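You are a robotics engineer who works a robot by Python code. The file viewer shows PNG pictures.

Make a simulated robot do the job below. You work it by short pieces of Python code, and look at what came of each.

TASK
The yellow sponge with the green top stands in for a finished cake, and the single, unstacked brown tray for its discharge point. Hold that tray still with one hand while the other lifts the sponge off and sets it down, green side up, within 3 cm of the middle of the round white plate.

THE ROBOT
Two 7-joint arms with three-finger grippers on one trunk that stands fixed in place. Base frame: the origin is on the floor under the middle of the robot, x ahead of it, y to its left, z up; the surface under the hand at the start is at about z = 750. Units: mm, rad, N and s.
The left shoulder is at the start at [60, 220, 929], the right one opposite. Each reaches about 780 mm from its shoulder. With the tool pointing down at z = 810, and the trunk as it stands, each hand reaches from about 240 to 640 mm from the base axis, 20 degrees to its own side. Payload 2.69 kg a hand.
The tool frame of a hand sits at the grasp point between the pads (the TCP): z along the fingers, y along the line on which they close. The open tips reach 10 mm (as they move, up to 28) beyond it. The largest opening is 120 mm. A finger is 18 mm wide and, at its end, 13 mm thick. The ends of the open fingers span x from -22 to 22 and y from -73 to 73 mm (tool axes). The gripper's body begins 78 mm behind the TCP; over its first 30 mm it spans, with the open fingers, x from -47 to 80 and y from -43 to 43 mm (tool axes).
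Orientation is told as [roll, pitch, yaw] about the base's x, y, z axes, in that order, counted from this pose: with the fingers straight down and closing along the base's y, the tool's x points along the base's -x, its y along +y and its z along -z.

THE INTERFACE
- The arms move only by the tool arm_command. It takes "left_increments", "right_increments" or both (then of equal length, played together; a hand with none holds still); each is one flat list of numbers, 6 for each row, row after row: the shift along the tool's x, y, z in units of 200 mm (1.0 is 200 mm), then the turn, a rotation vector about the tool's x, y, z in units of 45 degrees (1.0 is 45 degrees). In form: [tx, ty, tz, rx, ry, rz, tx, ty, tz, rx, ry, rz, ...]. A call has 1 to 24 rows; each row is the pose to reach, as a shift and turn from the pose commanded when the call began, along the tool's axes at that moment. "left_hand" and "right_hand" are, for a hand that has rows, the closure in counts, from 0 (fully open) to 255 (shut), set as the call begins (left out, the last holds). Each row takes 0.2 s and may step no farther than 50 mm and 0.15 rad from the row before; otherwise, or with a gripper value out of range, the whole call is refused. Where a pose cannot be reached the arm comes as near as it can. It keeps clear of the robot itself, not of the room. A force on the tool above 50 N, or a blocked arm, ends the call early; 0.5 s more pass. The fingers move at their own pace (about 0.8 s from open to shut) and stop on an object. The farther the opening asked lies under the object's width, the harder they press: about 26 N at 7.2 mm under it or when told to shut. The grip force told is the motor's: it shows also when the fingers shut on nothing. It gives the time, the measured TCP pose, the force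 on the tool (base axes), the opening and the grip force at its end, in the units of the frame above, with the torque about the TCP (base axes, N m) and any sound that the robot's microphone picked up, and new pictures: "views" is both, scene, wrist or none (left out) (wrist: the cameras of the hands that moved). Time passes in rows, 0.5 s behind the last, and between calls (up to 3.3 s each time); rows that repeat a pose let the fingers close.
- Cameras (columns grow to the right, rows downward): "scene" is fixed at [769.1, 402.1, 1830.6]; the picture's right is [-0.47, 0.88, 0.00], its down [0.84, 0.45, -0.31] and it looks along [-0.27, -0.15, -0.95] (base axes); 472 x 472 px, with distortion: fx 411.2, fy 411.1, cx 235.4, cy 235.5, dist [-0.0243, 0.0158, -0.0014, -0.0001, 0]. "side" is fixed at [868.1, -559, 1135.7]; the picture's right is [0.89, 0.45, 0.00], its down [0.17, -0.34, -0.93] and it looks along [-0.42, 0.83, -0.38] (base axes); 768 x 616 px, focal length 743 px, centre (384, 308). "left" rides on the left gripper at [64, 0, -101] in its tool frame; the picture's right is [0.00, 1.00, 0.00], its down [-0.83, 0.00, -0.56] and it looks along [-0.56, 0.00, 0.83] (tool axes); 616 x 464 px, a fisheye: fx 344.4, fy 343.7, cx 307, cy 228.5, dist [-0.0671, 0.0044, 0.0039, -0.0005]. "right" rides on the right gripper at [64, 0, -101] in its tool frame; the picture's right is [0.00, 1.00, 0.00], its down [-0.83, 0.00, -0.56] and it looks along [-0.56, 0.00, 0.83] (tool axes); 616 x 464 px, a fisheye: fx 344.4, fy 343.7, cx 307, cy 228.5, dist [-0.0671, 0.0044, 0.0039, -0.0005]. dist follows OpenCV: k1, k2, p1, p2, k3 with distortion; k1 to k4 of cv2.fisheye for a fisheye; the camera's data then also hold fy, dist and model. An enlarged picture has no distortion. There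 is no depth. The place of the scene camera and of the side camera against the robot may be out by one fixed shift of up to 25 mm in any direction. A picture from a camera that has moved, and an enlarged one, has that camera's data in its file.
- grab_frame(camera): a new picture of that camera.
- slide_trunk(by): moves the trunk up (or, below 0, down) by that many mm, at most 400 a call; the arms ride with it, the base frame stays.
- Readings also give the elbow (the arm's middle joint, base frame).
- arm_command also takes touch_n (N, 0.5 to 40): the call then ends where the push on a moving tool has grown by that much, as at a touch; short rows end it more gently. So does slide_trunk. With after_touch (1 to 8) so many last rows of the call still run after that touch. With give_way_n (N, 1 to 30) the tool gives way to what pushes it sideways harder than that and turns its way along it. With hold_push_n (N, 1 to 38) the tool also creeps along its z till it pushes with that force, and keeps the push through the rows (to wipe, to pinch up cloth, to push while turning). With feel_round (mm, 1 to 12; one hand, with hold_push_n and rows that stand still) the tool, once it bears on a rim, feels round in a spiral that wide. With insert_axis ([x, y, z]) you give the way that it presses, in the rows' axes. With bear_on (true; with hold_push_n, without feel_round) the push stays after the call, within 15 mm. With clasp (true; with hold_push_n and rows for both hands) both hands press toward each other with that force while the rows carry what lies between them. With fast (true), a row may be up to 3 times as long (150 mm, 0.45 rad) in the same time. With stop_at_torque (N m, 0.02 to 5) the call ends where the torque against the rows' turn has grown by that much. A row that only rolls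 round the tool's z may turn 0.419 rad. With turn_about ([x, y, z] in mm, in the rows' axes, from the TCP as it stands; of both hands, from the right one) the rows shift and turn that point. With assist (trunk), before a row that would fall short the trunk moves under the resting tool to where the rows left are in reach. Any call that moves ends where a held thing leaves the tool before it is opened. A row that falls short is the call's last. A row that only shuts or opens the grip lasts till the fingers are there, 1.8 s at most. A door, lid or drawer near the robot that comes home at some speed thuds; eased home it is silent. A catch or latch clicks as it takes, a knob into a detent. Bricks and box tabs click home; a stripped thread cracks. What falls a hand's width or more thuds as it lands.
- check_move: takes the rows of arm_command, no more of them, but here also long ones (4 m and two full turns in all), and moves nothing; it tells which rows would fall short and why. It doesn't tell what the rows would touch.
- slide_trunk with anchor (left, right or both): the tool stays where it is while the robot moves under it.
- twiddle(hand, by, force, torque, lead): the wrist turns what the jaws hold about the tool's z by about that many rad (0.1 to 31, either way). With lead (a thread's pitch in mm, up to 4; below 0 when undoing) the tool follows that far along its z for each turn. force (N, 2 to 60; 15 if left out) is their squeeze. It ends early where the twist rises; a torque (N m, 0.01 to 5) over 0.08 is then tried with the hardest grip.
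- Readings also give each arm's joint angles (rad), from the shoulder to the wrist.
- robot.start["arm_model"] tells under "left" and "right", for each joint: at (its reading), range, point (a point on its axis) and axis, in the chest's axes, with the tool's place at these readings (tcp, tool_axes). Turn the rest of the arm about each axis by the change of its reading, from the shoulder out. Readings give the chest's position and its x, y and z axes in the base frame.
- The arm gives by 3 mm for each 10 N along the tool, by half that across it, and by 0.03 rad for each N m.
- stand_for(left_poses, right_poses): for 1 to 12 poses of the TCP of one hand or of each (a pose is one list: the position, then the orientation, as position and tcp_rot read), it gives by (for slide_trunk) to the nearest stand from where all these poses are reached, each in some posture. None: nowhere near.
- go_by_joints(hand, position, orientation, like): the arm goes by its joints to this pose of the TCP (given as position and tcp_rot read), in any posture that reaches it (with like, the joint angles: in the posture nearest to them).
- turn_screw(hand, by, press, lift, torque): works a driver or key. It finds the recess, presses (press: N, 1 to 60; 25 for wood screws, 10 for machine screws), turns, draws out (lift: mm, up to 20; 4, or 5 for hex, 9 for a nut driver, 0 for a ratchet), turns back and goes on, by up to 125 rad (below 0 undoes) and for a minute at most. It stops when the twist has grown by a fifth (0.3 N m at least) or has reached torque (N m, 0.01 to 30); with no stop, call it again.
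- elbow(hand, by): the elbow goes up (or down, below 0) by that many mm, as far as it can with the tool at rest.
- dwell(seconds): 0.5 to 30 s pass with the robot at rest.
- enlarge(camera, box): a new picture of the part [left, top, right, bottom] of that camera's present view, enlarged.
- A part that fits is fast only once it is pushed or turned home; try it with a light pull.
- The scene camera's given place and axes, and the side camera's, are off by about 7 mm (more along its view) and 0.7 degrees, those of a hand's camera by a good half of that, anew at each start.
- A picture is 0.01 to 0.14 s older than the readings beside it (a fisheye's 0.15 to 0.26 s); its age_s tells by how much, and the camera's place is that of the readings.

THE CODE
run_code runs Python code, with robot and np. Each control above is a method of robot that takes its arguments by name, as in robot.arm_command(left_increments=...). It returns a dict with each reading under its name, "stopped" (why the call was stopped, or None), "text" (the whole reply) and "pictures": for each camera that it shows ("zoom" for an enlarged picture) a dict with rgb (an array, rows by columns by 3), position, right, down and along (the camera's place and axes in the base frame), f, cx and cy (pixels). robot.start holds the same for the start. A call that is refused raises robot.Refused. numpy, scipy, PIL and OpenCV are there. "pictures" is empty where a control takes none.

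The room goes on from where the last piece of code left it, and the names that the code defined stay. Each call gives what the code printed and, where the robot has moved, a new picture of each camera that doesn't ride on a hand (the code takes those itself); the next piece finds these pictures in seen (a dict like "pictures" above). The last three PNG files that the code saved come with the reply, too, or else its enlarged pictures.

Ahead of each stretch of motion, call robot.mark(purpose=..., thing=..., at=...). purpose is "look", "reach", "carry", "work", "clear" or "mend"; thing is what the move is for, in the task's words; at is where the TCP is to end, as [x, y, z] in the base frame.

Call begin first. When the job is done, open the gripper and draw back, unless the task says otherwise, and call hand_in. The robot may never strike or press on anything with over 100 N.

Request:
begin()

```text
The code runs in /workdir/runs/start0.
time_s: 0.0
left_position: [329.7, 455.1, 1057.4]
left_tcp_rot: [-0.001, 0.0, 0.0]
left_contact_force: [0.4, -0.1, 0.4]
left_moment: [-0.01, 0.0, 0.01]
left_gripper_width: 119.8
left_grasp_force: 0.1
left_joint angles: [2.96, -0.059, -1.67, 1.159, 0.785, -1.984, -1.316]
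left_elbow: [250.4, 228.0, 1150.0]
right_position: [342.8, 26.4, 1049.1]
right_tcp_rot: [-0.001, -0.001, 0.002]
right_contact_force: [1.0, 0.1, -0.3]
right_moment: [0.0, 0.02, 0.03]
right_gripper_width: 120.1
right_grasp_force: 0.0
right_joint angles: [2.909, 0.01, 1.702, 1.098, 2.288, 2.0, -1.836]
right_elbow: [260.8, -196.6, 1140.0]
trunk travel left (down, up): [-301.0, 137.0]
chest position: [42.8, 0.8, 940.0]
chest axes: [[0.8615, 0.0003, -0.5077], [-0.0004, 1.0, 0.0], [0.5077, 0.0002, 0.8615]]
at 0 s; pictures: scene, side
```

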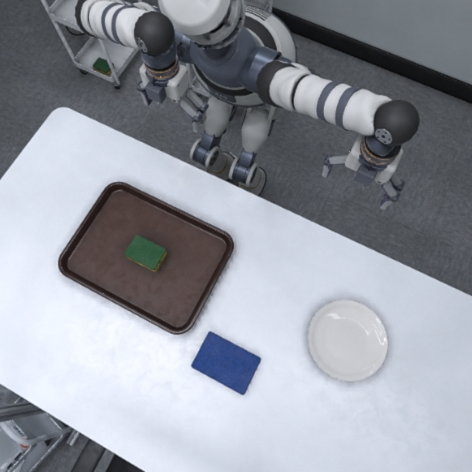

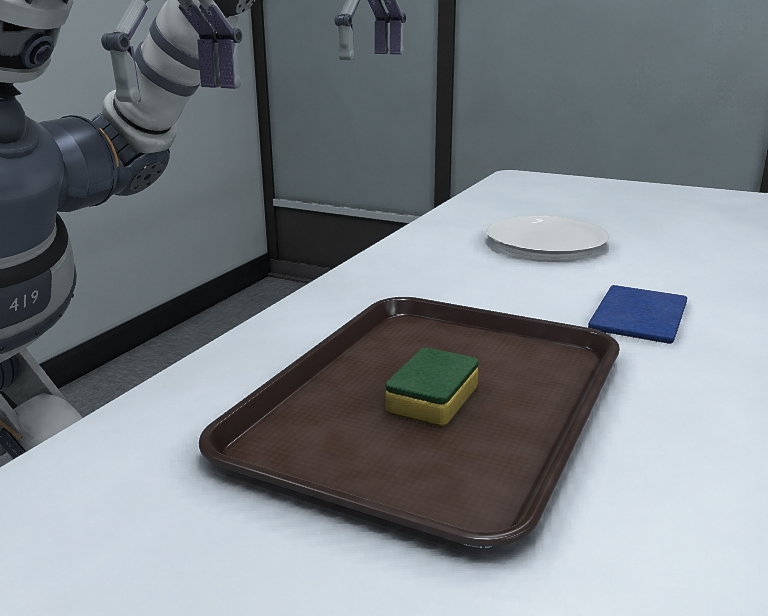

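```python
from PIL import Image
import cv2, json
print(robot.start.keys())
for k,v in robot.start['pictures'].items():
    print(k,{a:(b if a!='rgb' else b.shape) for a,b in v.items()})
print(robot.start['arm_model'])
P={}
for c in ['left','right']:
    r=robot.grab_frame(camera=c)
    P[c]=r['pictures'][c]
    print({a:(b if a!='rgb' else b.shape) for a,b in P[c].items()})
    Image.fromarray(P[c]['rgb']).save(c+'0.png')
r=robot.enlarge(camera='scene',box=[45,160,255,370])
Z1=r['pictures']['zoom']
print({a:(b if a!='rgb' else b.shape) for a,b in Z1.items()})
Image.fromarray(Z1['rgb']).save('z1.png')
```

```text
dict_keys(['stopped', 'text', 'time_s', 'left_position', 'left_tcp_rot', 'left_contact_force', 'left_moment', 'left_gripper_width', 'left_grasp_force', 'left_joint angles', 'left_elbow', 'right_position', 'right_tcp_rot', 'right_contact_force', 'right_moment', 'right_gripper_width', 'right_grasp_force', 'right_joint angles', 'right_elbow', 'trunk travel left (down, up)', 'chest position', 'chest axes', 'pictures', 'arm_model'])
scene {'position': array([ 769.1,  402.1, 1830.6]), 'right': array([-0.4713,  0.882 ,  0.    ]), 'down': array([ 0.8385,  0.448 , -0.3101]), 'along': array([-0.2735, -0.1462, -0.9507]), 'f': 411.2, 'cx': 235.4, 'cy': 235.5, 'fy': 411.1, 'dist': array([-0.0243,  0.0158, -0.0014, -0.0001,  0.    ]), 'model': 'radial', 'age_s': 0.025, 'rgb': (472, 472, 3)}
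right {'position': array([ 278.2,   25.7, 1152.7]), 'right': array([-0.0057,  1.    , -0.0012]), 'down': array([0.8313, 0.0053, 0.5558]), 'along': array([ 0.5558,  0.0021, -0.8313]), 'f': 344.4, 'cx': 307.0, 'cy': 228.5, 'fy': 343.7, 'dist': array([-0.0671,  0.0044,  0.0039, -0.0005]), 'model': 'fisheye', 'age_s': 0.186, 'rgb': (464, 616, 3)}
left {'position': array([ 264.1,  456.7, 1160.8]), 'right': array([ 3.e-03,  1.e+00, -2.e-04]), 'down': array([ 0.831 , -0.0024,  0.5562]), 'along': array([ 0.5562, -0.0018, -0.831 ]), 'f': 344.4, 'cx': 307.0, 'cy': 228.5, 'fy': 343.7, 'dist': array([-0.0671,  0.0044,  0.0039, -0.0005]), 'model': 'fisheye', 'age_s': 0.188, 'rgb': (464, 616, 3)}
side {'position': array([ 868.1, -559. , 1135.7]), 'right': array([0.8929, 0.4503, 0.    ]), 'down': array([ 0.1702, -0.3375, -0.9258]), 'along': array([-0.4169,  0.8266, -0.378 ]), 'f': 743.4, 'cx': 384.0, 'cy': 308.0, 'age_s': 0.022, 'rgb': (616, 768, 3)}
{'left': {'at': [2.96008, -0.06021, -1.66958, 1.15803, 0.7861, -1.98514, -1.31668], 'range': [[-1.15192, 2.96706], [-0.40143, 2.56563], [-2.56563, 2.56563], [0.03491, 2.51327], [-2.86234, 2.86234], [-2.00713, 2.00713], [-3.00197, 3.00197]], 'point': [[20.0, 154.2, 0.0], [20.0, 220.2, 0.0], [35.8, 215.0, 85.8], [70.1, 230.8, 288.1], [75.1, 294.2, 352.6], [73.9, 456.1, 437.4], [101.9, 456.1, 390.0]], 'axis': [[0.0, -1.0, 0.0], [-0.9836, 0.0, 0.1806], [-0.1803, 0.0601, -0.9818], [-0.9798, -0.0984, 0.1739], [0.0066, -0.8858, -0.464], [0.8336, -0.2514, 0.4918], [-0.5082, -0.0004, 0.8612]], 'slides': [False, False, False, False, False, False, False], 'tcp': [185.9, 456.2, 247.6], 'tool_axes': [[-0.8612, -0.0001, -0.5082], [-0.0003, 1.0, 0.0003], [0.5082, 0.0004, -0.8612]]}, 'right': {'at': [2.90877, 0.01047, 1.7017, 1.09746, 2.28778, 2.00067, -1.83661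], 'range': [[-1.15192, 2.96706], [-0.40143, 2.56563], [-2.56563, 2.56563], [0.03491, 2.51327], [-2.86234, 2.86234], [-2.00713, 2.00713], [-3.00197, 3.00197]], 'point': [[20.0, -154.2, 0.0], [20.0, -220.2, 0.0], [40.2, -221.1, 85.0], [83.6, -195.2, 284.5], [90.6, -132.8, 349.7], [89.5, 27.6, 437.3], [117.4, 27.6, 389.9]], 'axis': [[0.0, -1.0, 0.0], [0.973, 0.0, -0.2307], [0.2306, -0.0105, 0.973], [-0.965, -0.1306, 0.2273], [-0.0058, 0.8776, 0.4794], [-0.8317, 0.262, -0.4895], [0.5071, -0.0008, -0.8619]], 'slides': [False, False, False, False, False, False, False], 'tcp': [201.3, 27.4, 247.4], 'tool_axes': [[-0.8619, -0.0007, -0.5071], [-0.0002, 1.0, -0.001], [0.5071, -0.0008, -0.8619]]}}
{'position': array([ 264.1,  456.7, 1160.8]), 'right': array([ 3.e-03,  1.e+00, -2.e-04]), 'down': array([ 0.831 , -0.0024,  0.5562]), 'along': array([ 0.5562, -0.0018, -0.831 ]), 'f': 344.4, 'cx': 307.0, 'cy': 228.5, 'fy': 343.7, 'dist': array([-0.0671,  0.0044,  0.0039, -0.0005]), 'model': 'fisheye', 'age_s': 0.188, 'rgb': (464, 616, 3)}
{'position': array([ 278.2,   25.7, 1152.7]), 'right': array([-0.0057,  1.    , -0.0012]), 'down': array([0.8313, 0.0053, 0.5558]), 'along': array([ 0.5558,  0.0021, -0.8313]), 'f': 344.4, 'cx': 307.0, 'cy': 228.5, 'fy': 343.7, 'dist': array([-0.0671,  0.0044,  0.0039, -0.0005]), 'model': 'fisheye', 'age_s': 0.186, 'rgb': (464, 616, 3)}
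{'position': array([ 769.1,  402.1, 1830.6]), 'right': array([-0.4713,  0.882 ,  0.    ]), 'down': array([ 0.8385,  0.448 , -0.3101]), 'along': array([-0.2735, -0.1462, -0.9507]), 'f': 918.2, 'cx': 428.0, 'cy': 168.8, 'age_s': 0.025, 'rgb': (472, 472, 3)}
at 0 s; pictures: left0.png, right0.png, z1.png
```

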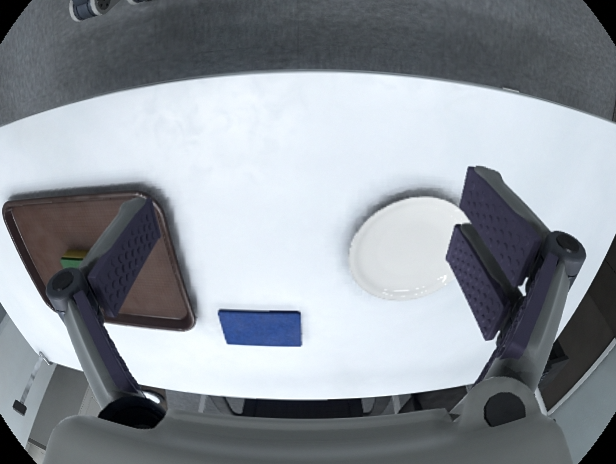

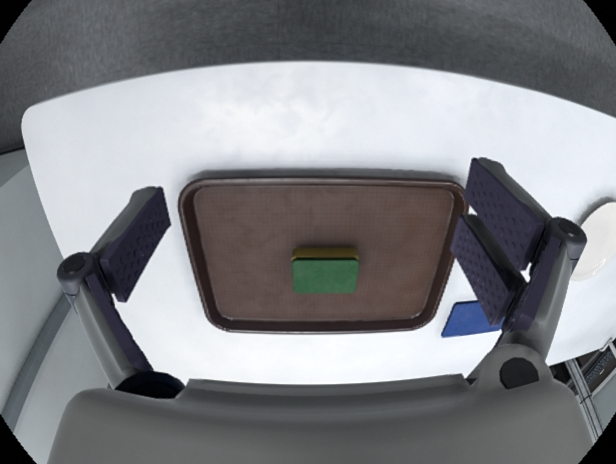

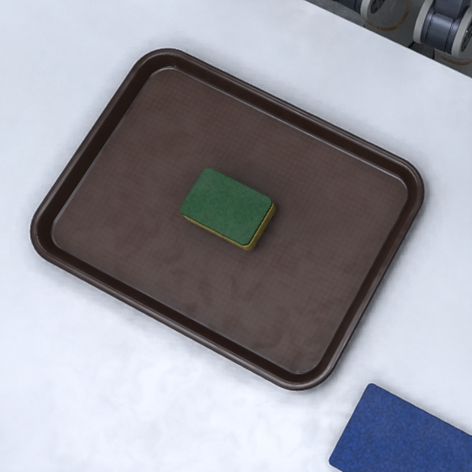

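```python
def ray(p,u,v):
    m=p.get('model')
    f=p['f'];fy=p.get('fy',f)
    K=np.array([[f,0,p['cx']],[0,fy,p['cy']],[0,0,1.]])
    pt=np.array([[[u,v]]],float)
    if m=='fisheye': x,y=cv2.fisheye.undistortPoints(pt,K,np.array(p['dist'],float))[0,0]
    elif m=='radial': x,y=cv2.undistortPoints(pt,K,np.array(p['dist'],float))[0,0]
    else: x,y=(u-p['cx'])/f,(v-p['cy'])/fy
    d=x*p['right']+y*p['down']+p['along']
    return np.array(p['position'],float),d/np.linalg.norm(d)
def onz(p,u,v,z):
    o,d=ray(p,u,v);return o+d*(z-o[2])/d[2]
def tri(*obs):
    A=np.zeros((3,3));b=np.zeros(3);R=[]
    for p,u,v in obs:
        o,d=ray(p,u,v);M=np.eye(3)-np.outer(d,d);A+=M;b+=M@o;R.append((o,M))
    x=np.linalg.solve(A,b)
    return x.round(1),[round(float(np.linalg.norm(M@(x-o))),1) for o,M in R]
def proj(p,X):
    d=np.array(X,float)-p['position'];c=np.array([d@p['right'],d@p['down'],d@p['along']])
    f=p['f'];fy=p.get('fy',f);K=np.array([[f,0,p['cx']],[0,fy,p['cy']],[0,0,1.]])
    m=p.get('model')
    if m=='fisheye': return cv2.fisheye.projectPoints(c.reshape(1,1,3),np.zeros(3),np.zeros(3),K,np.array(p['dist'],float))[0].ravel()
    if m=='radial': return cv2.projectPoints(c.reshape(1,1,3),np.zeros(3),np.zeros(3),K,np.array(p['dist'],float))[0].ravel()
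    return np.array([f*c[0]/c[2]+p['cx'],fy*c[1]/c[2]+p['cy']])
def zoom(cam,box,name):
    z=robot.enlarge(camera=cam,box=box)['pictures']['zoom']
    Image.fromarray(z['rgb']).save(name+'.png');print(name,z['rgb'].shape);return z
Zs=zoom('scene',[107,213,187,293],'a')
Zd=zoom('side',[365,330,495,435],'b')
Zr=zoom('right',[270,228,380,311],'c')
```

```text
a (472, 472, 3)
b (616, 768, 3)
c (616, 616, 3)
at 0 s; pictures: a.png, b.png, c.png
```

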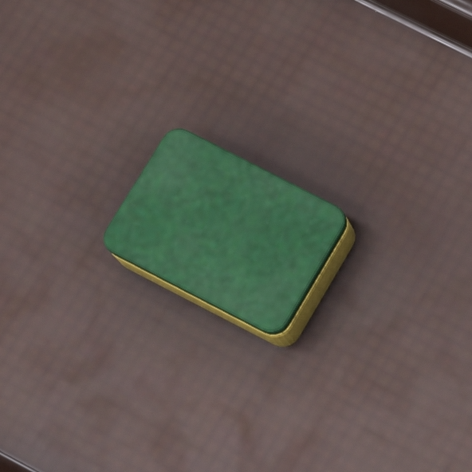

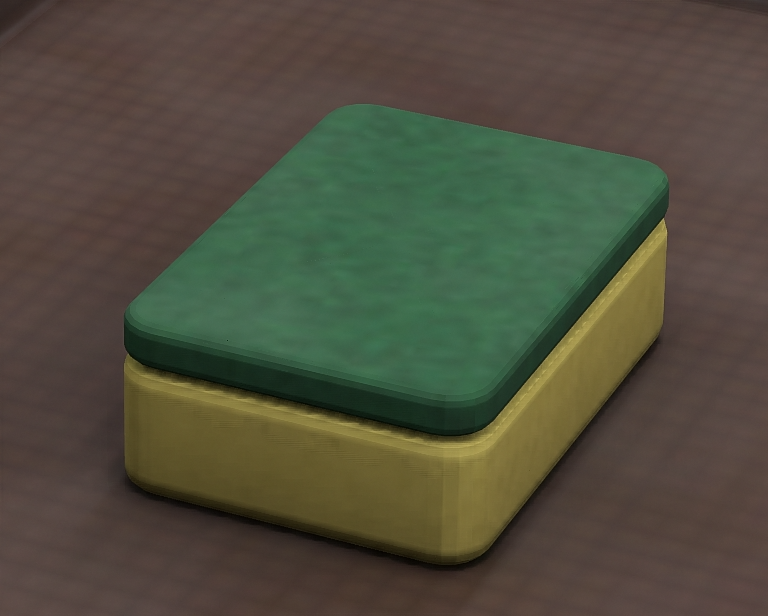

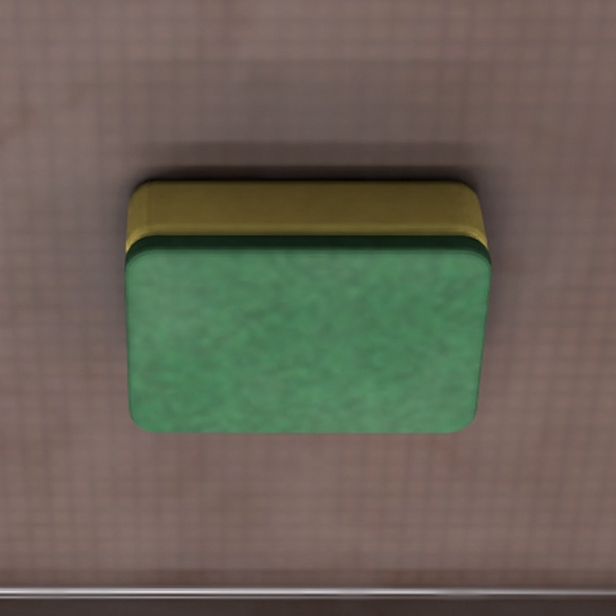

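```python
cr=[(124,247),(494,248),(474,434),(130,434)]
cs=[(174,122),(353,213),(279,340),(99,249)]
cd=[(112,320),(345,98),(680,165),(478,408)]
for a,b,c in zip(cr,cs,cd):
    print(tri((Zr,*a),(Zs,*b),(Zd,*c)), tri((Zr,*a),(Zs,*b)), tri((Zr,*a),(Zd,*c)))
Zps=zoom('scene',[298,290,398,390],'a')
Zpd=zoom('side',[475,180,625,300],'b')
Zpl=zoom('left',[330,180,490,310],'c')
```

```text
(array([582.2,   7.6, 789.8]), [7.7, 7.7, 6.3]) (array([586.5,   3.4, 774.1]), [2.7, 2.7]) (array([576.2,   9.7, 791.4]), [5.0, 5.0])
(array([581.7, 101.6, 790.4]), [7.9, 6.9, 6.5]) (array([584.9,  99.5, 776.2]), [3.1, 3.1]) (array([576.6, 102.8, 791.9]), [5.8, 5.8])
(array([646.8, 102.6, 790.3]), [7.9, 7.1, 6.9]) (array([651.4, 100.4, 776.2]), [2.6, 2.6]) (array([641.4, 103.2, 792. ]), [6.0, 6.0])
(array([648.1,   8.8, 788.9]), [7.5, 8.0, 6.8]) (array([654.1,   4.7, 773.5]), [1.7, 1.7]) (array([641.7,   9.8, 790.9]), [5.0, 5.0])
a (472, 472, 3)
b (616, 768, 3)
c (616, 616, 3)
at 0 s; pictures: a.png, b.png, c.png
```

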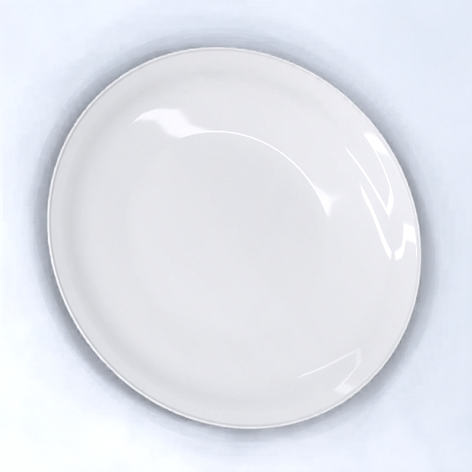

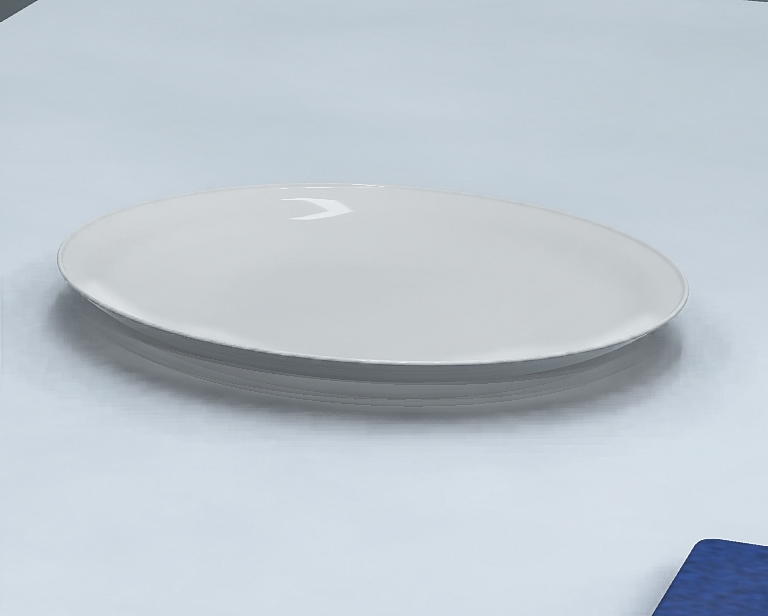

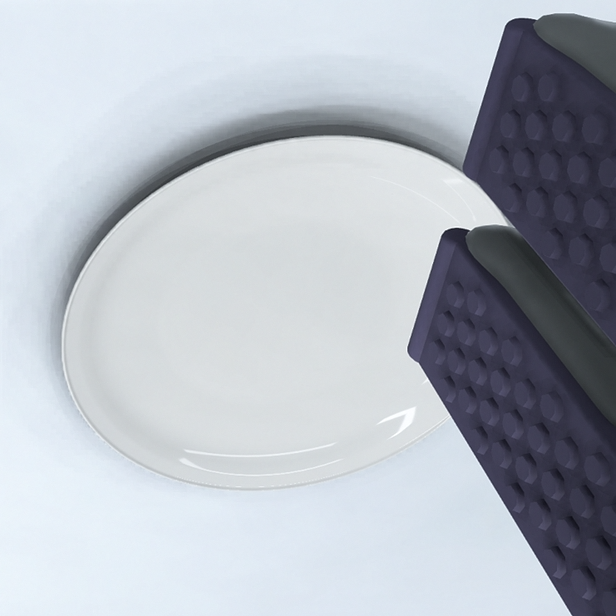

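```python
from scipy.optimize import least_squares
ps=[(48,212),(60,150),(100,90),(150,59),(205,47),(270,56),(330,87),(385,140),(413,200),(421,260),(410,320),(370,380),(320,415),(255,428),(190,418),(130,388),(85,335),(57,275)]
pd=[(57,262),(75,232),(140,203),(230,187),(330,183),(450,191),(560,213),(650,247),(689,292),(660,326),(560,355),(420,365),(280,355),(160,329),(85,294)]
pl=[(62,345),(75,285),(120,220),(190,170),(260,143),(330,135),(400,144),(455,167),(440,425),(390,457),(320,482),(250,490),(180,481),(120,453),(78,405)]
def circ(p,pts,z):
    X=np.array([onz(p,u,v,z) for u,v in pts])[:,:2]
    s=least_squares(lambda q:np.linalg.norm(X-q[:2],axis=1)-q[2],[*X.mean(0),100])
    return s.x.round(1),np.abs(s.fun).max().round(1)
for z in [760,770,780,790]:
    print(z,circ(Zps,ps,z),circ(Zpd,pd,z),circ(Zpl,pl,z))
Zt1=zoom('right',[165,150,325,345],'a')
Zt2=zoom('side',[185,380,385,540],'b')
Zt3=zoom('left',[130,270,320,380],'c')
```

```text
760 (array([571.7, 619.7, 100.6]), np.float64(1.9)) (array([552. , 713.7, 109.2]), np.float64(3.0)) (array([581.5, 620.6, 101.9]), np.float64(0.4))
770 (array([573.5, 617.7,  99.7]), np.float64(1.9)) (array([560.4, 679.8, 106.3]), np.float64(2.9)) (array([573.6, 616.5,  99.4]), np.float64(0.4))
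780 (array([575.3, 615.6,  98.7]), np.float64(1.8)) (array([568.8, 645.9, 103.4]), np.float64(2.8)) (array([565.7, 612.4,  96.8]), np.float64(0.4))
790 (array([577.2, 613.6,  97.8]), np.float64(1.8)) (array([577.2, 612.1, 100.5]), np.float64(2.7)) (array([557.7, 608.3,  94.3]), np.float64(0.4))
a (616, 616, 3)
b (616, 768, 3)
c (616, 616, 3)
at 0 s; pictures: a.png, b.png, c.png
```

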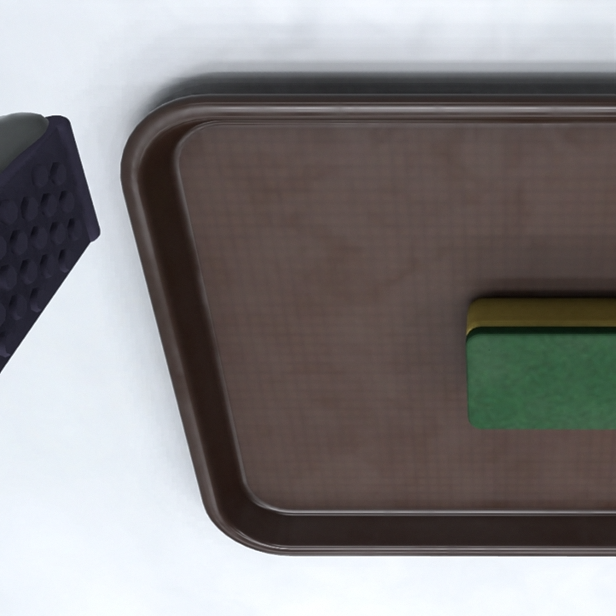

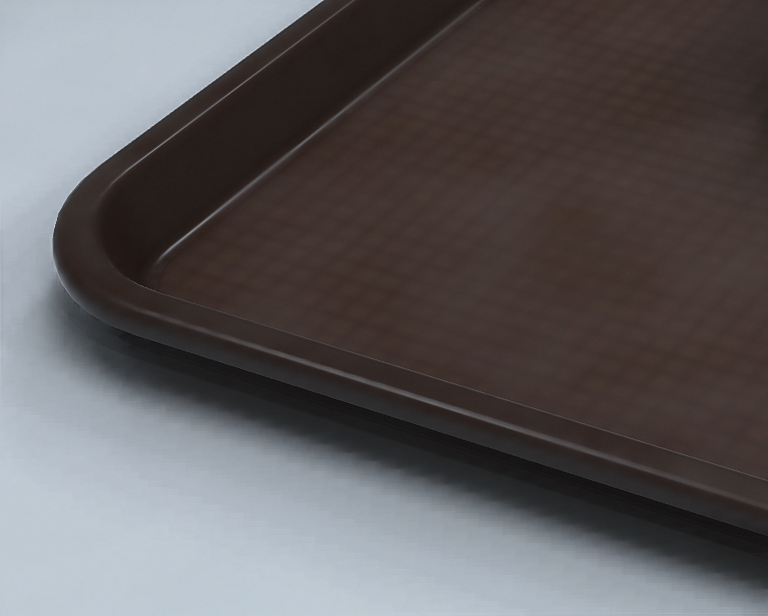

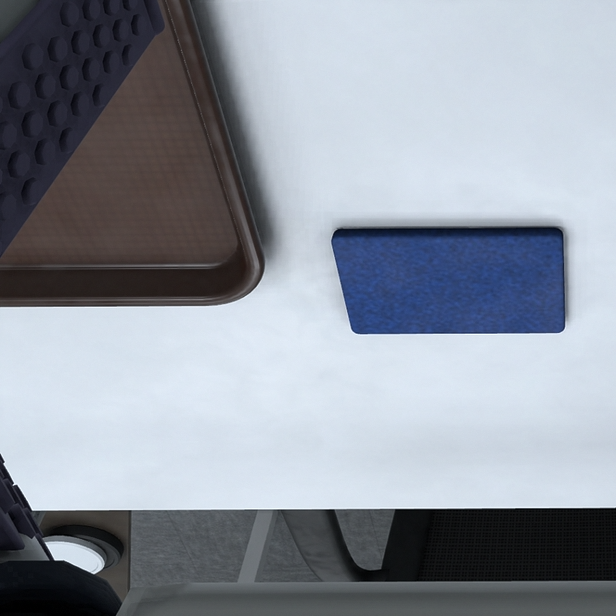

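```python
Zl2=zoom('left',[45,230,115,290],'a')
Zr2=zoom('right',[400,270,510,355],'b')
for z in [765,770,775]:
    print(z)
    print(' right cam near edge',[onz(Zt1,u,v,z).round(0) for u,v in [(220,94),(600,94)]])
    print(' right cam -y edge',[onz(Zt1,u,v,z).round(0) for u,v in [(122,185),(203,500)]])
    print(' right cam far edge',[onz(Zt1,u,v,z).round(0) for u,v in [(290,555),(600,556)]])
    print(' scene near',[onz(Z1,u,v,z).round(0) for u,v in [(185,51),(405,160)]])
    print(' scene -y',[onz(Z1,u,v,z).round(0) for u,v in [(137,61),(34,215)]])
    print(' scene far',[onz(Z1,u,v,z).round(0) for u,v in [(45,260),(280,386)]])
    print(' scene +y',[onz(Z1,u,v,z).round(0) for u,v in [(423,205),(331,373)]])
    print(' left +y',[onz(Zt3,u,v,z).round(0) for u,v in [(190,5),(263,255)]], 'far',[onz(Zt3,u,v,z).round(0) for u,v in [(10,306),(200,305)]])
```

```text
a (616, 616, 3)
b (616, 616, 3)
765
 right cam near edge [array([460., -99., 765.]), array([459.,  67., 765.])]
 right cam -y edge [array([ 506., -152.,  765.]), array([ 719., -151.,  765.])]
 right cam far edge [array([ 768., -106.,  765.]), array([768.,  85., 765.])]
 scene near [array([ 469., -109.,  765.]), array([466., 208., 765.])]
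 scene -y [array([ 510., -155.,  765.]), array([ 737., -152.,  765.])]
 scene far [array([ 776., -108.,  765.]), array([770., 212., 765.])]
 scene +y [array([506., 255., 765.]), array([730., 256., 765.])]
 left +y [array([529., 252., 765.]), array([723., 252., 765.])] far [array([773.,  71., 765.]), array([772., 200., 765.])]
770
 right cam near edge [array([457., -98., 770.]), array([456.,  66., 770.])]
 right cam -y edge [array([ 503., -150.,  770.]), array([ 713., -148.,  770.])]
 right cam far edge [array([ 762., -104.,  770.]), array([761.,  84., 770.])]
 scene near [array([ 471., -107.,  770.]), array([467., 209., 770.])]
 scene -y [array([ 511., -153.,  770.]), array([ 737., -149.,  770.])]
 scene far [array([ 776., -105.,  770.]), array([770., 213., 770.])]
 scene +y [array([507., 255., 770.]), array([730., 257., 770.])]
 left +y [array([525., 254., 770.]), array([717., 255., 770.])] far [array([767.,  76., 770.]), array([766., 203., 770.])]
775
 right cam near edge [array([455., -96., 775.]), array([454.,  66., 775.])]
 right cam -y edge [array([ 500., -147.,  775.]), array([ 708., -146.,  775.])]
 right cam far edge [array([ 755., -102.,  775.]), array([755.,  83., 775.])]
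 scene near [array([ 472., -104.,  775.]), array([469., 210., 775.])]
 scene -y [array([ 512., -150.,  775.]), array([ 737., -146.,  775.])]
 scene far [array([ 776., -103.,  775.]), array([770., 214., 775.])]
 scene +y [array([508., 256., 775.]), array([731., 257., 775.])]
 left +y [array([522., 257., 775.]), array([711., 257., 775.])] far [array([760.,  81., 775.]), array([759., 206., 775.])]
at 0 s; pictures: a.png, b.png
```

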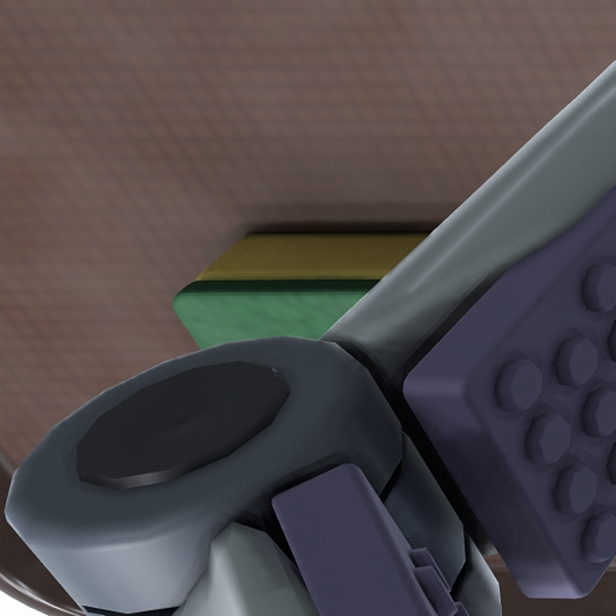

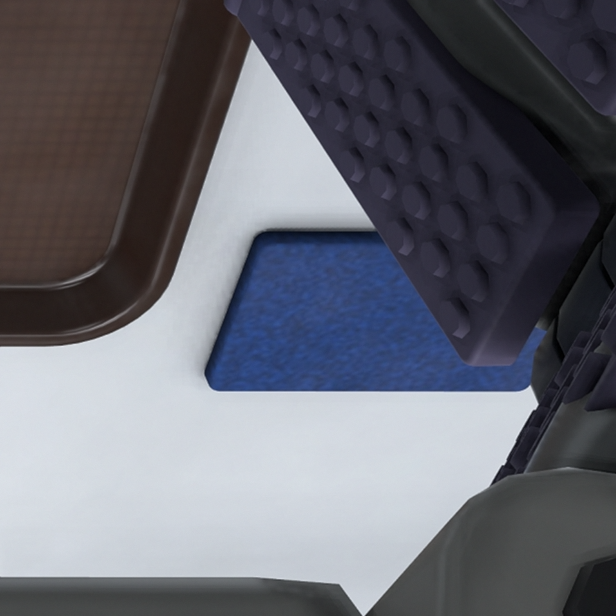

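```python
print('sponge corner',tri((Zl2,168,294),(Zr,124,247)))
print('pad near -y',tri((Zt3,331,236),(Zr2,258,238)),'far -y',tri((Zt3,353,334),(Zr2,204,391)),'far +y',tri((Zt3,565,333),(Zr2,528,391)))
for z in [778,782,786]:
    print(z,[onz(Zr,*a,z).round(0) for a in cr],[onz(Zs,*a,z).round(0) for a in cs])
# sponge height from side
top=onz(Zd,478,408,800);print(top)
o,d=ray(Zd,470,574);t=np.linalg.norm(top[:2]-o[:2])/np.linalg.norm(d[:2]);print(o+t*d)
print([onz(Zd,*a,800).round(0) for a in cd])
print(robot.stand_for(left_poses=[[612,54,768,0,0,-1.57],[573,617,775,0,0,-1.57]],right_poses=[[520,-145,765,0,0,0]])['text'])
print(robot.stand_for(left_poses=[[612,54,768,0,0,1.57],[573,617,775,0,0,1.57]],right_poses=[[520,-145,765,0,0,0]])['text'])
print(robot.stand_for(left_poses=[[612,54,768,0,0,0],[573,617,775,0,0,0]],right_poses=[[520,-145,765,0,0,0]])['text'])
```

```text
sponge corner (array([577. ,   6.5, 787.6]), [2.3, 2.3])
pad near -y (array([708.4, 296.7, 758.5]), [2.6, 2.6]) far -y (array([807. , 297.3, 760.4]), [1.7, 1.7]) far +y (array([803.2, 445.6, 762.6]), [1.8, 1.8])
778 [array([582.,   6., 778.]), array([582., 102., 778.]), array([648., 102., 778.]), array([649.,   6., 778.])] [array([588.,   2., 778.]), array([586.,  97., 778.]), array([653.,  98., 778.]), array([655.,   5., 778.])]
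782 [array([579.,   6., 782.]), array([578., 101., 782.]), array([644., 101., 782.]), array([645.,   7., 782.])] [array([589.,   4., 782.]), array([587.,  98., 782.]), array([653., 100., 782.]), array([655.,   6., 782.])]
786 [array([575.,   6., 786.]), array([575., 100., 786.]), array([640., 101., 786.]), array([641.,   7., 786.])] [array([589.,   5., 786.]), array([588.,  99., 786.]), array([653., 101., 786.]), array([656.,   8., 786.])]
[648.7890719    2.25847143 800.        ]
[648.48699722   2.14034246 769.95307641]
[array([585.,   2., 800.]), array([584.,  97., 800.]), array([647.,  98., 800.]), array([649.,   2., 800.])]
by: None
by: None
by: None
at 0 s; pictures: scene, side
```

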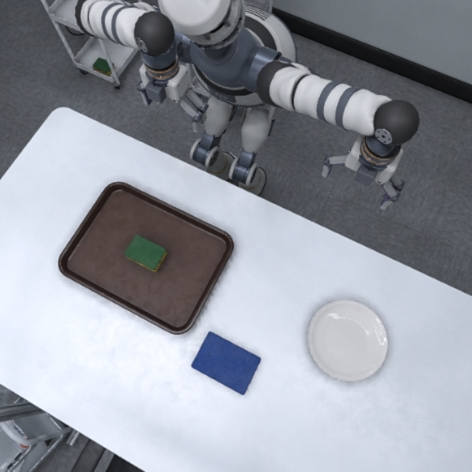

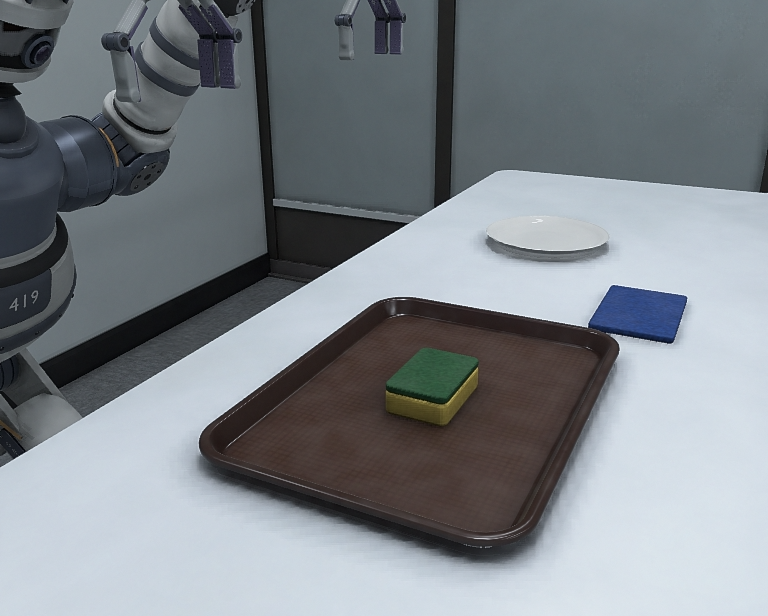

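```python
for th in [10,15,20,25,30,35,40]:
    p=-np.radians(th)
    a=robot.stand_for(left_poses=[[606,54,782,0,p,0]])['text'].split('\n')[0]
    b=robot.stand_for(left_poses=[[569,614,786,0,p,0.66]])['text'].split('\n')[0]
    c=robot.stand_for(left_poses=[[606,54,782,0,p,0],[569,614,786,0,p,0.66],[569,614,850,0,p,0.66]],right_poses=[[530,-140,784,0,0,0]])['text'].split('\n')[0]
    print(th,a,b,c)
print('floor edge -y',[onz(Zt1,u,v,753).round(1) for u,v in [(178,170),(243,480)]])
print('lip inner -y',[onz(Zt1,u,v,771).round(1) for u,v in [(140,180),(218,500)]])
```

```text
10 by: None by: None by: None
15 by: 0.0 by: None by: None
20 by: 0.0 by: None by: None
25 by: 0.0 by: None by: None
30 by: 0.0 by: None by: None
35 by: 0.0 by: 0.0 by: 0.0
40 by: -100.0 by: 0.0 by: -100.0
floor edge -y [array([ 504.7, -129.3,  753. ]), array([ 715.2, -129.3,  753. ])]
lip inner -y [array([ 499.8, -140.5,  771. ]), array([ 712.2, -139.2,  771. ])]
at 0 s; pictures: scene, side
```

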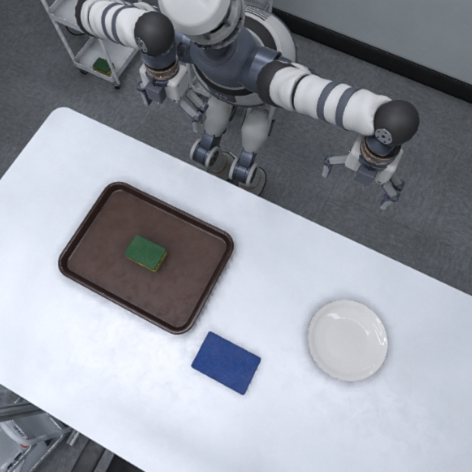

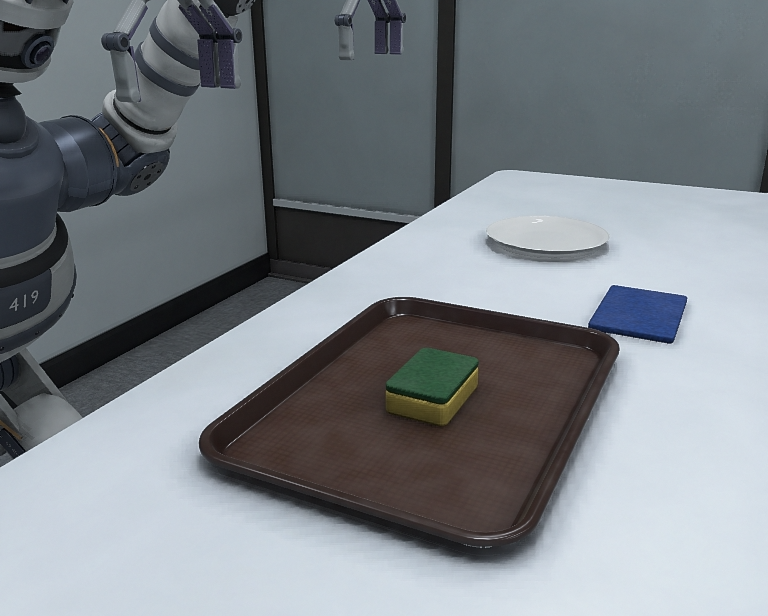

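```python
from scipy.spatial.transform import Rotation as Ro, Slerp
from scipy.interpolate import CubicSpline, PchipInterpolator
R0=Ro.from_matrix(np.diag([-1.,1,-1]))
def RR(rpy): return Ro.from_euler('xyz',rpy)*R0
S=dict(robot.start)
def cur(h): return np.array(S[h+'_position'],float),RR(S[h+'_tcp_rot'])
def row(h,p,R):
    p0,Rc=cur(h)
    return list(Rc.inv().apply(np.array(p,float)-p0)/200)+list((Rc.inv()*R).as_rotvec()/(np.pi/4))
def path(h,wps,n,ease=True):
    """wps: list of (pos,rpy); smooth curve from the present pose"""
    p0,Rc=cur(h)
    Ps=np.array([p0]+[w[0] for w in wps],float);Rs=Ro.concatenate([Rc]+[RR(w[1]) for w in wps])
    seg=np.maximum(np.linalg.norm(np.diff(Ps,axis=0),axis=1),[(Rs[i].inv()*Rs[i+1]).magnitude()*330 for i in range(len(Ps)-1)])+1e-6
    s=np.r_[0,np.cumsum(seg)];s/=s[-1]
    f=PchipInterpolator(s,Ps);g=Slerp(s,Rs)
    t=np.arange(1,n+1)/n
    if ease: t=0.5*t+0.5*(3*t*t-2*t**3)
    t=np.clip(t,0,1)
    pts=np.vstack([p0,f(t)]);rs=Ro.concatenate([Rc,g(t)])
    print(h,'max step',np.linalg.norm(np.diff(pts,axis=0),axis=1).max().round(1),max((rs[i].inv()*rs[i+1]).magnitude() for i in range(n)).round(3))
    return [float(x) for k in t for x in row(h,f(k),g(k))]
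def flat(h,wps): return [float(x) for p,r in wps for x in row(h,p,RR(r))]
def show(r):
    for k in r:
        if k not in('pictures','text') : print(k,r[k])
def go(**kw):
    r=robot.arm_command(**kw);S.update(r);print(r['text']);return r
for th in [30,32,34,36]:
  for yw in [0.55,0.66]:
    p=-np.radians(th)
    L=[([560,54,870],[0,p,0]),([606,54,785],[0,p,0]),([600,54,850],[0,p,0]),([590,340,860],[0,p,0.3]),([565,610,830],[0,p,yw]),([569,614,788],[0,p,yw])]
    Rr=[([530,-140,850],[0,0,0])]+[([530,-140,784],[0,0,0])]*5
    r=robot.check_move(left_increments=flat('left',L),right_increments=flat('right',Rr))
    print(th,yw,r['text'])
```

```text
30 0.55 left hand would fall short: row 1, 2, 3, 4, 5 (row 1: joint 2, 6 at its end (1 is at the shoulder); short by 368.0 mm and 0.384 rad; another posture of the arm reaches the last pose; with assist the robot looks for a place from which the rows are in reach)
30 0.66 left hand would fall short: row 1, 2, 3, 4, 5 (row 1: joint 2, 6 at its end (1 is at the shoulder); short by 368.0 mm and 0.384 rad; another posture of the arm reaches the last pose; with assist the robot looks for a place from which the rows are in reach)
32 0.55 left hand would fall short: row 1, 2, 3, 4, 5 (row 1: joint 2, 6 at its end (1 is at the shoulder); short by 369.0 mm and 0.401 rad; another posture of the arm reaches the last pose; with assist the robot looks for a place from which the rows are in reach)
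32 0.66 left hand would fall short: row 1, 2, 3, 4, 5 (row 1: joint 2, 6 at its end (1 is at the shoulder); short by 369.0 mm and 0.401 rad; another posture of the arm reaches the last pose; with assist the robot looks for a place from which the rows are in reach)
34 0.55 left hand would fall short: row 1, 2, 3, 4, 5 (row 1: joint 2, 6 at its end (1 is at the shoulder); short by 369.0 mm and 0.436 rad; another posture of the arm reaches the last pose; with assist the robot looks for a place from which the rows are in reach)
34 0.66 left hand would fall short: row 1, 2, 3, 4, 5 (row 1: joint 2, 6 at its end (1 is at the shoulder); short by 369.0 mm and 0.436 rad; another posture of the arm reaches the last pose; with assist the robot looks for a place from which the rows are in reach)
36 0.55 left hand would fall short: row 1, 2, 3, 4, 5 (row 1: joint 2, 6 at its end (1 is at the shoulder); short by 370.0 mm and 0.471 rad; another posture of the arm reaches the last pose; with assist the robot looks for a place from which the rows are in reach)
36 0.66 left hand would fall short: row 1, 2, 3, 4, 5 (row 1: joint 2, 6 at its end (1 is at the shoulder); short by 370.0 mm and 0.471 rad; another posture of the arm reaches the last pose; with assist the robot looks for a place from which the rows are in reach)
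at 0 s; pictures: scene, side
```

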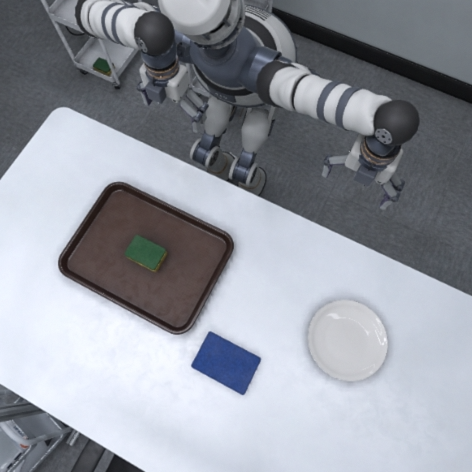

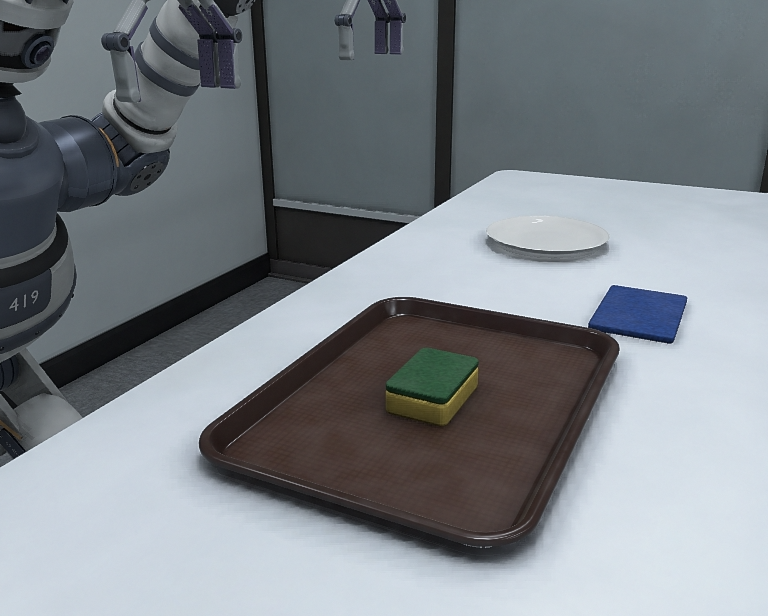

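```python
AM=robot.start['arm_model']
def FK(h,q,chest=None):
    m=AM[h];cp=np.array(S['chest position'],float);CA=np.array(S['chest axes']).T
    Rm=np.eye(3);t=np.zeros(3);pts=[]
    for i in range(7):
        a=np.array(m['axis'][i]);a=a/np.linalg.norm(a);p=np.array(m['point'][i])
        pts.append(cp+CA@(Rm@p+t))
        Ri=Ro.from_rotvec(a*(q[i]-m['at'][i])).as_matrix()
        t=Rm@(p-Ri@p)+t;Rm=Rm@Ri
    return cp+CA@(Rm@np.array(m['tcp'])+t),CA@Rm@np.array(m['tool_axes']).T,np.array(pts)
print(FK('left',S['left_joint angles']))
def IK(h,p,rpy,q0,w=0.5):
    rg=np.array(AM[h]['range']);Rt=RR(rpy).as_matrix()
    def f(q):
        a,b,_=FK(h,q);return np.r_[a-p,300*Ro.from_matrix(Rt.T@b).as_rotvec(),w*(q-q0)]
    s=least_squares(f,np.clip(q0,rg[:,0]+.03,rg[:,1]-.03),bounds=(rg[:,0]+.02,rg[:,1]-.02))
    return s.x,np.linalg.norm(s.fun[:6])
rng=np.random.default_rng(0);rg=np.array(AM['left']['range'])
p=-np.radians(34)
for name,T in [('sponge',([606,54,785],[0,p,0])),('plate',([569,614,788],[0,p,.66]))]:
    print(name)
    out=[]
    for k in range(30):
        q0=np.array(S['left_joint angles']) if k==0 else rng.uniform(rg[:,0],rg[:,1])
        q,e=IK('left',np.array(T[0]),T[1],q0)
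        if e<2 or k==0: out.append((q.round(2).tolist(),round(e,1),FK('left',q)[2][3].round(0).tolist()))
    for o in [out[0]]+sorted(out[1:]): print(o)
```

```text
(array([ 327.9368953 ,  457.76480892, 1058.60230466]), array([[-9.99931548e-01, -3.36597543e-03, -6.67758272e-05],
       [-3.32007541e-03,  9.99994554e-01,  3.63451356e-04],
       [ 6.55270526e-05,  3.94482928e-04, -9.99937114e-01]]), array([[  59.96832   ,  155.006     ,  929.846     ],
       [  59.94192   ,  221.006     ,  929.846     ],
       [ 117.12566858,  215.93347074,  995.74117195],
       [ 249.36737499,  232.03128084, 1152.59105021],
       [ 286.28369844,  295.58265755, 1205.53367529],
       [ 327.9536255 ,  457.6728872 , 1278.97744199],
       [ 327.97492606,  457.67093842, 1223.92671659]]))
sponge
([2.94, -0.38, 0.14, 1.45, -0.12, -0.35, 0.52], np.float64(0.0), [260.0, 109.0, 1111.0])
([1.59, -0.01, 2.55, 1.45, 0.25, 1.84, -2.52], np.float64(0.0), [325.0, 203.0, 807.0])
([1.64, 0.05, 2.45, 1.45, 0.37, 1.81, -2.44], np.float64(0.0), [330.0, 219.0, 818.0])
([1.72, 0.14, 2.3, 1.45, 0.53, 1.76, -2.32], np.float64(0.0), [337.0, 241.0, 838.0])
([1.82, 0.21, 2.13, 1.45, -2.46, -1.68, 0.93], np.float64(0.0), [342.0, 260.0, 863.0])
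([1.91, 0.26, 1.99, 1.45, 0.8, 1.61, -2.13], np.float64(0.0), [345.0, 271.0, 886.0])
([1.93, 0.27, 1.96, 1.45, 0.83, 1.59, -2.12], np.float64(0.0), [345.0, 273.0, 891.0])
([2.05, 0.31, 1.78, 1.45, -2.18, -1.49, 1.11], np.float64(0.0), [346.0, 282.0, 921.0])
([2.1, 0.31, 1.71, 1.45, 1.01, 1.45, -2.01], np.float64(0.0), [346.0, 284.0, 933.0])
([2.22, 0.32, 1.53, 1.45, 1.14, 1.34, -1.94], np.float64(0.0), [343.0, 286.0, 963.0])
([2.31, 0.31, 1.4, 1.45, -1.92, -1.26, 1.23], np.float64(0.0), [341.0, 283.0, 983.0])
([2.42, 0.28, 1.23, 1.45, -1.81, -1.14, 1.27], np.float64(0.0), [335.0, 276.0, 1011.0])
([2.44, 0.28, 1.21, 1.45, 1.35, 1.12, -1.87], np.float64(0.0), [335.0, 275.0, 1015.0])
([2.52, 0.24, 1.08, 1.45, 1.44, 1.03, -1.85], np.float64(0.0), [329.0, 266.0, 1035.0])
([2.57, 0.21, 1.01, 1.45, -1.65, -0.98, 1.3], np.float64(0.0), [326.0, 260.0, 1046.0])
([2.73, 0.07, 0.73, 1.45, -1.39, -0.74, 1.28], np.float64(0.0), [308.0, 224.0, 1085.0])
([2.77, 0.03, 0.65, 1.45, -1.3, -0.68, 1.26], np.float64(0.0), [303.0, 212.0, 1093.0])
([2.89, -0.18, 0.37, 1.45, 2.31, 0.45, -2.11], np.float64(0.0), [280.0, 159.0, 1112.0])
plate
([2.36, 0.21, -1.28, 0.97, 1.48, -0.92, -0.59], np.float64(0.0), [332.0, 308.0, 994.0])
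([-0.83, 2.03, -1.77, 0.97, -1.8, -1.1, 0.58], np.float64(0.0), [210.0, 471.0, 957.0])
([-0.67, 2.05, -2.07, 0.97, -1.66, -1.02, 0.59], np.float64(0.0), [211.0, 468.0, 974.0])
([-0.5, 2.12, -2.42, 0.97, 1.69, 0.91, -2.55], np.float64(0.0), [214.0, 460.0, 998.0])
([1.71, 0.44, -2.55, 0.97, -0.35, 1.53, 2.96], np.float64(0.0), [306.0, 359.0, 854.0])
([1.71, 0.44, -2.55, 0.97, -0.35, 1.53, 2.96], np.float64(0.0), [306.0, 359.0, 854.0])
([1.71, 0.44, -2.55, 0.97, 2.8, -1.53, -0.19], np.float64(0.0), [306.0, 359.0, 854.0])
([1.75, 1.01, 2.46, 0.97, -2.32, -1.38, 0.42], np.float64(0.0), [226.0, 459.0, 891.0])
([2.01, 1.11, 1.91, 0.97, 1.1, 1.24, -2.62], np.float64(0.0), [214.0, 470.0, 925.0])
([2.06, 1.11, 1.82, 0.97, 1.14, 1.22, -2.61], np.float64(0.0), [213.0, 470.0, 931.0])
([2.35, 1.11, 1.3, 0.97, -1.77, -1.08, 0.58], np.float64(0.0), [210.0, 470.0, 961.0])
([2.49, 0.26, -1.04, 0.97, 1.18, -0.78, -0.54], np.float64(0.0), [319.0, 321.0, 1021.0])
([2.54, 0.29, -0.95, 0.97, -2.08, 0.73, 2.64], np.float64(0.0), [314.0, 327.0, 1029.0])
([2.58, 0.32, -0.86, 0.97, 0.92, -0.68, -0.46], np.float64(0.0), [307.0, 334.0, 1037.0])
([2.58, 1.06, 0.87, 0.97, 1.59, 0.96, -2.55], np.float64(0.0), [212.0, 464.0, 987.0])
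([2.65, 0.38, -0.71, 0.97, 0.67, -0.62, -0.35], np.float64(0.0), [296.0, 348.0, 1047.0])
([2.66, 1.01, 0.67, 0.97, -1.42, -0.89, 0.59], np.float64(0.0), [215.0, 459.0, 1001.0])
([2.71, 0.47, -0.54, 0.97, 0.33, -0.56, -0.18], np.float64(0.0), [282.0, 365.0, 1055.0])
([2.75, 0.54, -0.4, 0.97, 0.04, -0.55, -0.02], np.float64(0.0), [270.0, 380.0, 1057.0])
([2.75, 0.93, 0.42, 0.97, 1.92, 0.8, -2.59], np.float64(0.0), [221.0, 448.0, 1019.0])
([2.76, 0.56, -0.36, 0.97, -0.05, -0.55, 0.03], np.float64(0.0), [267.0, 384.0, 1057.0])
at 0 s; pictures: none, as the robot has not moved
```

```python
p=-np.radians(34)
for via in [[([520,440,900],[0,p*.6,0])],[([560,430,880],[0,p*.6,0]),([620,300,870],[0,p,0])],[([560,450,880],[0,0.3*p,0.2]),([640,300,870],[0,p*.7,0])],[([600,420,900],[0,p*.8,0]),([680,250,880],[0,p,0])]]:
    L=via+[([570,54,860],[0,p,0]),([606,54,785],[0,p,0]),([600,54,850],[0,p,0]),([590,340,860],[0,p,0.3]),([565,610,830],[0,p,.66]),([569,614,788],[0,p,.66])]
    Rr=[([530,-140,850],[0,0,0])]+[([530,-140,784],[0,0,0])]*(len(L)-1)
    r=robot.check_move(left_increments=flat('left',L),right_increments=flat('right',Rr))
    print(via,r['text'])
# joint-space way
q0=np.array(S['left_joint angles'])
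q1,e=IK('left',np.array([570,54,860]),[0,p,0],np.array([2.5,0.24,1.08,1.45,-1.7,-1.03,1.3]));print(q1.round(2),e)
for t in np.linspace(0,1,9):
    a,b,c=FK('left',q0+(q1-q0)*t);print(a.round(0),b[:,2].round(2),c[3].round(0))
```

```text
[([520, 440, 900], [0, np.float64(-0.3560471674068432), 0])] left hand would fall short: row 2, 3, 4, 5 (row 2: joint 1, 2 at its end (1 is at the shoulder); short by 258.0 mm and 0.175 rad; another posture of the arm reaches the last pose; with assist the robot looks for a place from which the rows are in reach)
[([560, 430, 880], [0, np.float64(-0.3560471674068432), 0]), ([620, 300, 870], [0, np.float64(-0.5934119456780721), 0])] left hand would fall short: row 2, 3, 4, 5, 6 (row 2: the arm would meet the robot's body; short by 37.0 mm and 0.052 rad; another posture of the arm reaches the last pose; with assist the robot looks for a place from which the rows are in reach)
[([560, 450, 880], [0, np.float64(-0.1780235837034216), 0.2]), ([640, 300, 870], [0, np.float64(-0.41538836197465046), 0])] left hand would fall short: row 3 (row 3: the arm would meet the robot's body; short by 242.0 mm and 0.175 rad; another posture of the arm reaches the last pose; with assist the robot looks for a place from which the rows are in reach)
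[([600, 420, 900], [0, np.float64(-0.4747295565424577), 0]), ([680, 250, 880], [0, np.float64(-0.5934119456780721), 0])] left hand would fall short: row 2 (row 2: the arm would meet the robot's body; short by 36.0 mm and 0.017 rad; another posture of the arm reaches the last pose; with assist the robot looks for a place from which the rows are in reach)
[ 2.68  0.3   1.17  1.57 -1.59 -1.16  1.28] 0.0002982777696533685
[ 328.  458. 1059.] [-0.  0. -1.] [ 249.  232. 1153.]
[329. 456. 978.] [-0.29 -0.09 -0.95] [ 264.  244. 1139.]
[330. 446. 912.] [-0.54 -0.06 -0.84] [ 276.  253. 1124.]
[340. 431. 857.] [-0.68  0.1  -0.73] [ 287.  259. 1110.]
[370. 405. 809.] [-0.66  0.31 -0.68] [ 295.  263. 1099.]
[419. 357. 770.] [-0.47  0.48 -0.74] [ 301.  266. 1089.]
[479. 278. 754.] [-0.14  0.5  -0.85] [ 305.  269. 1083.]
[535. 169. 778.] [ 0.23  0.33 -0.92] [ 306.  274. 1079.]
[570.  54. 860.] [ 0.56 -0.   -0.83] [ 306.  282. 1077.]
at 0 s; pictures: scene, side
```

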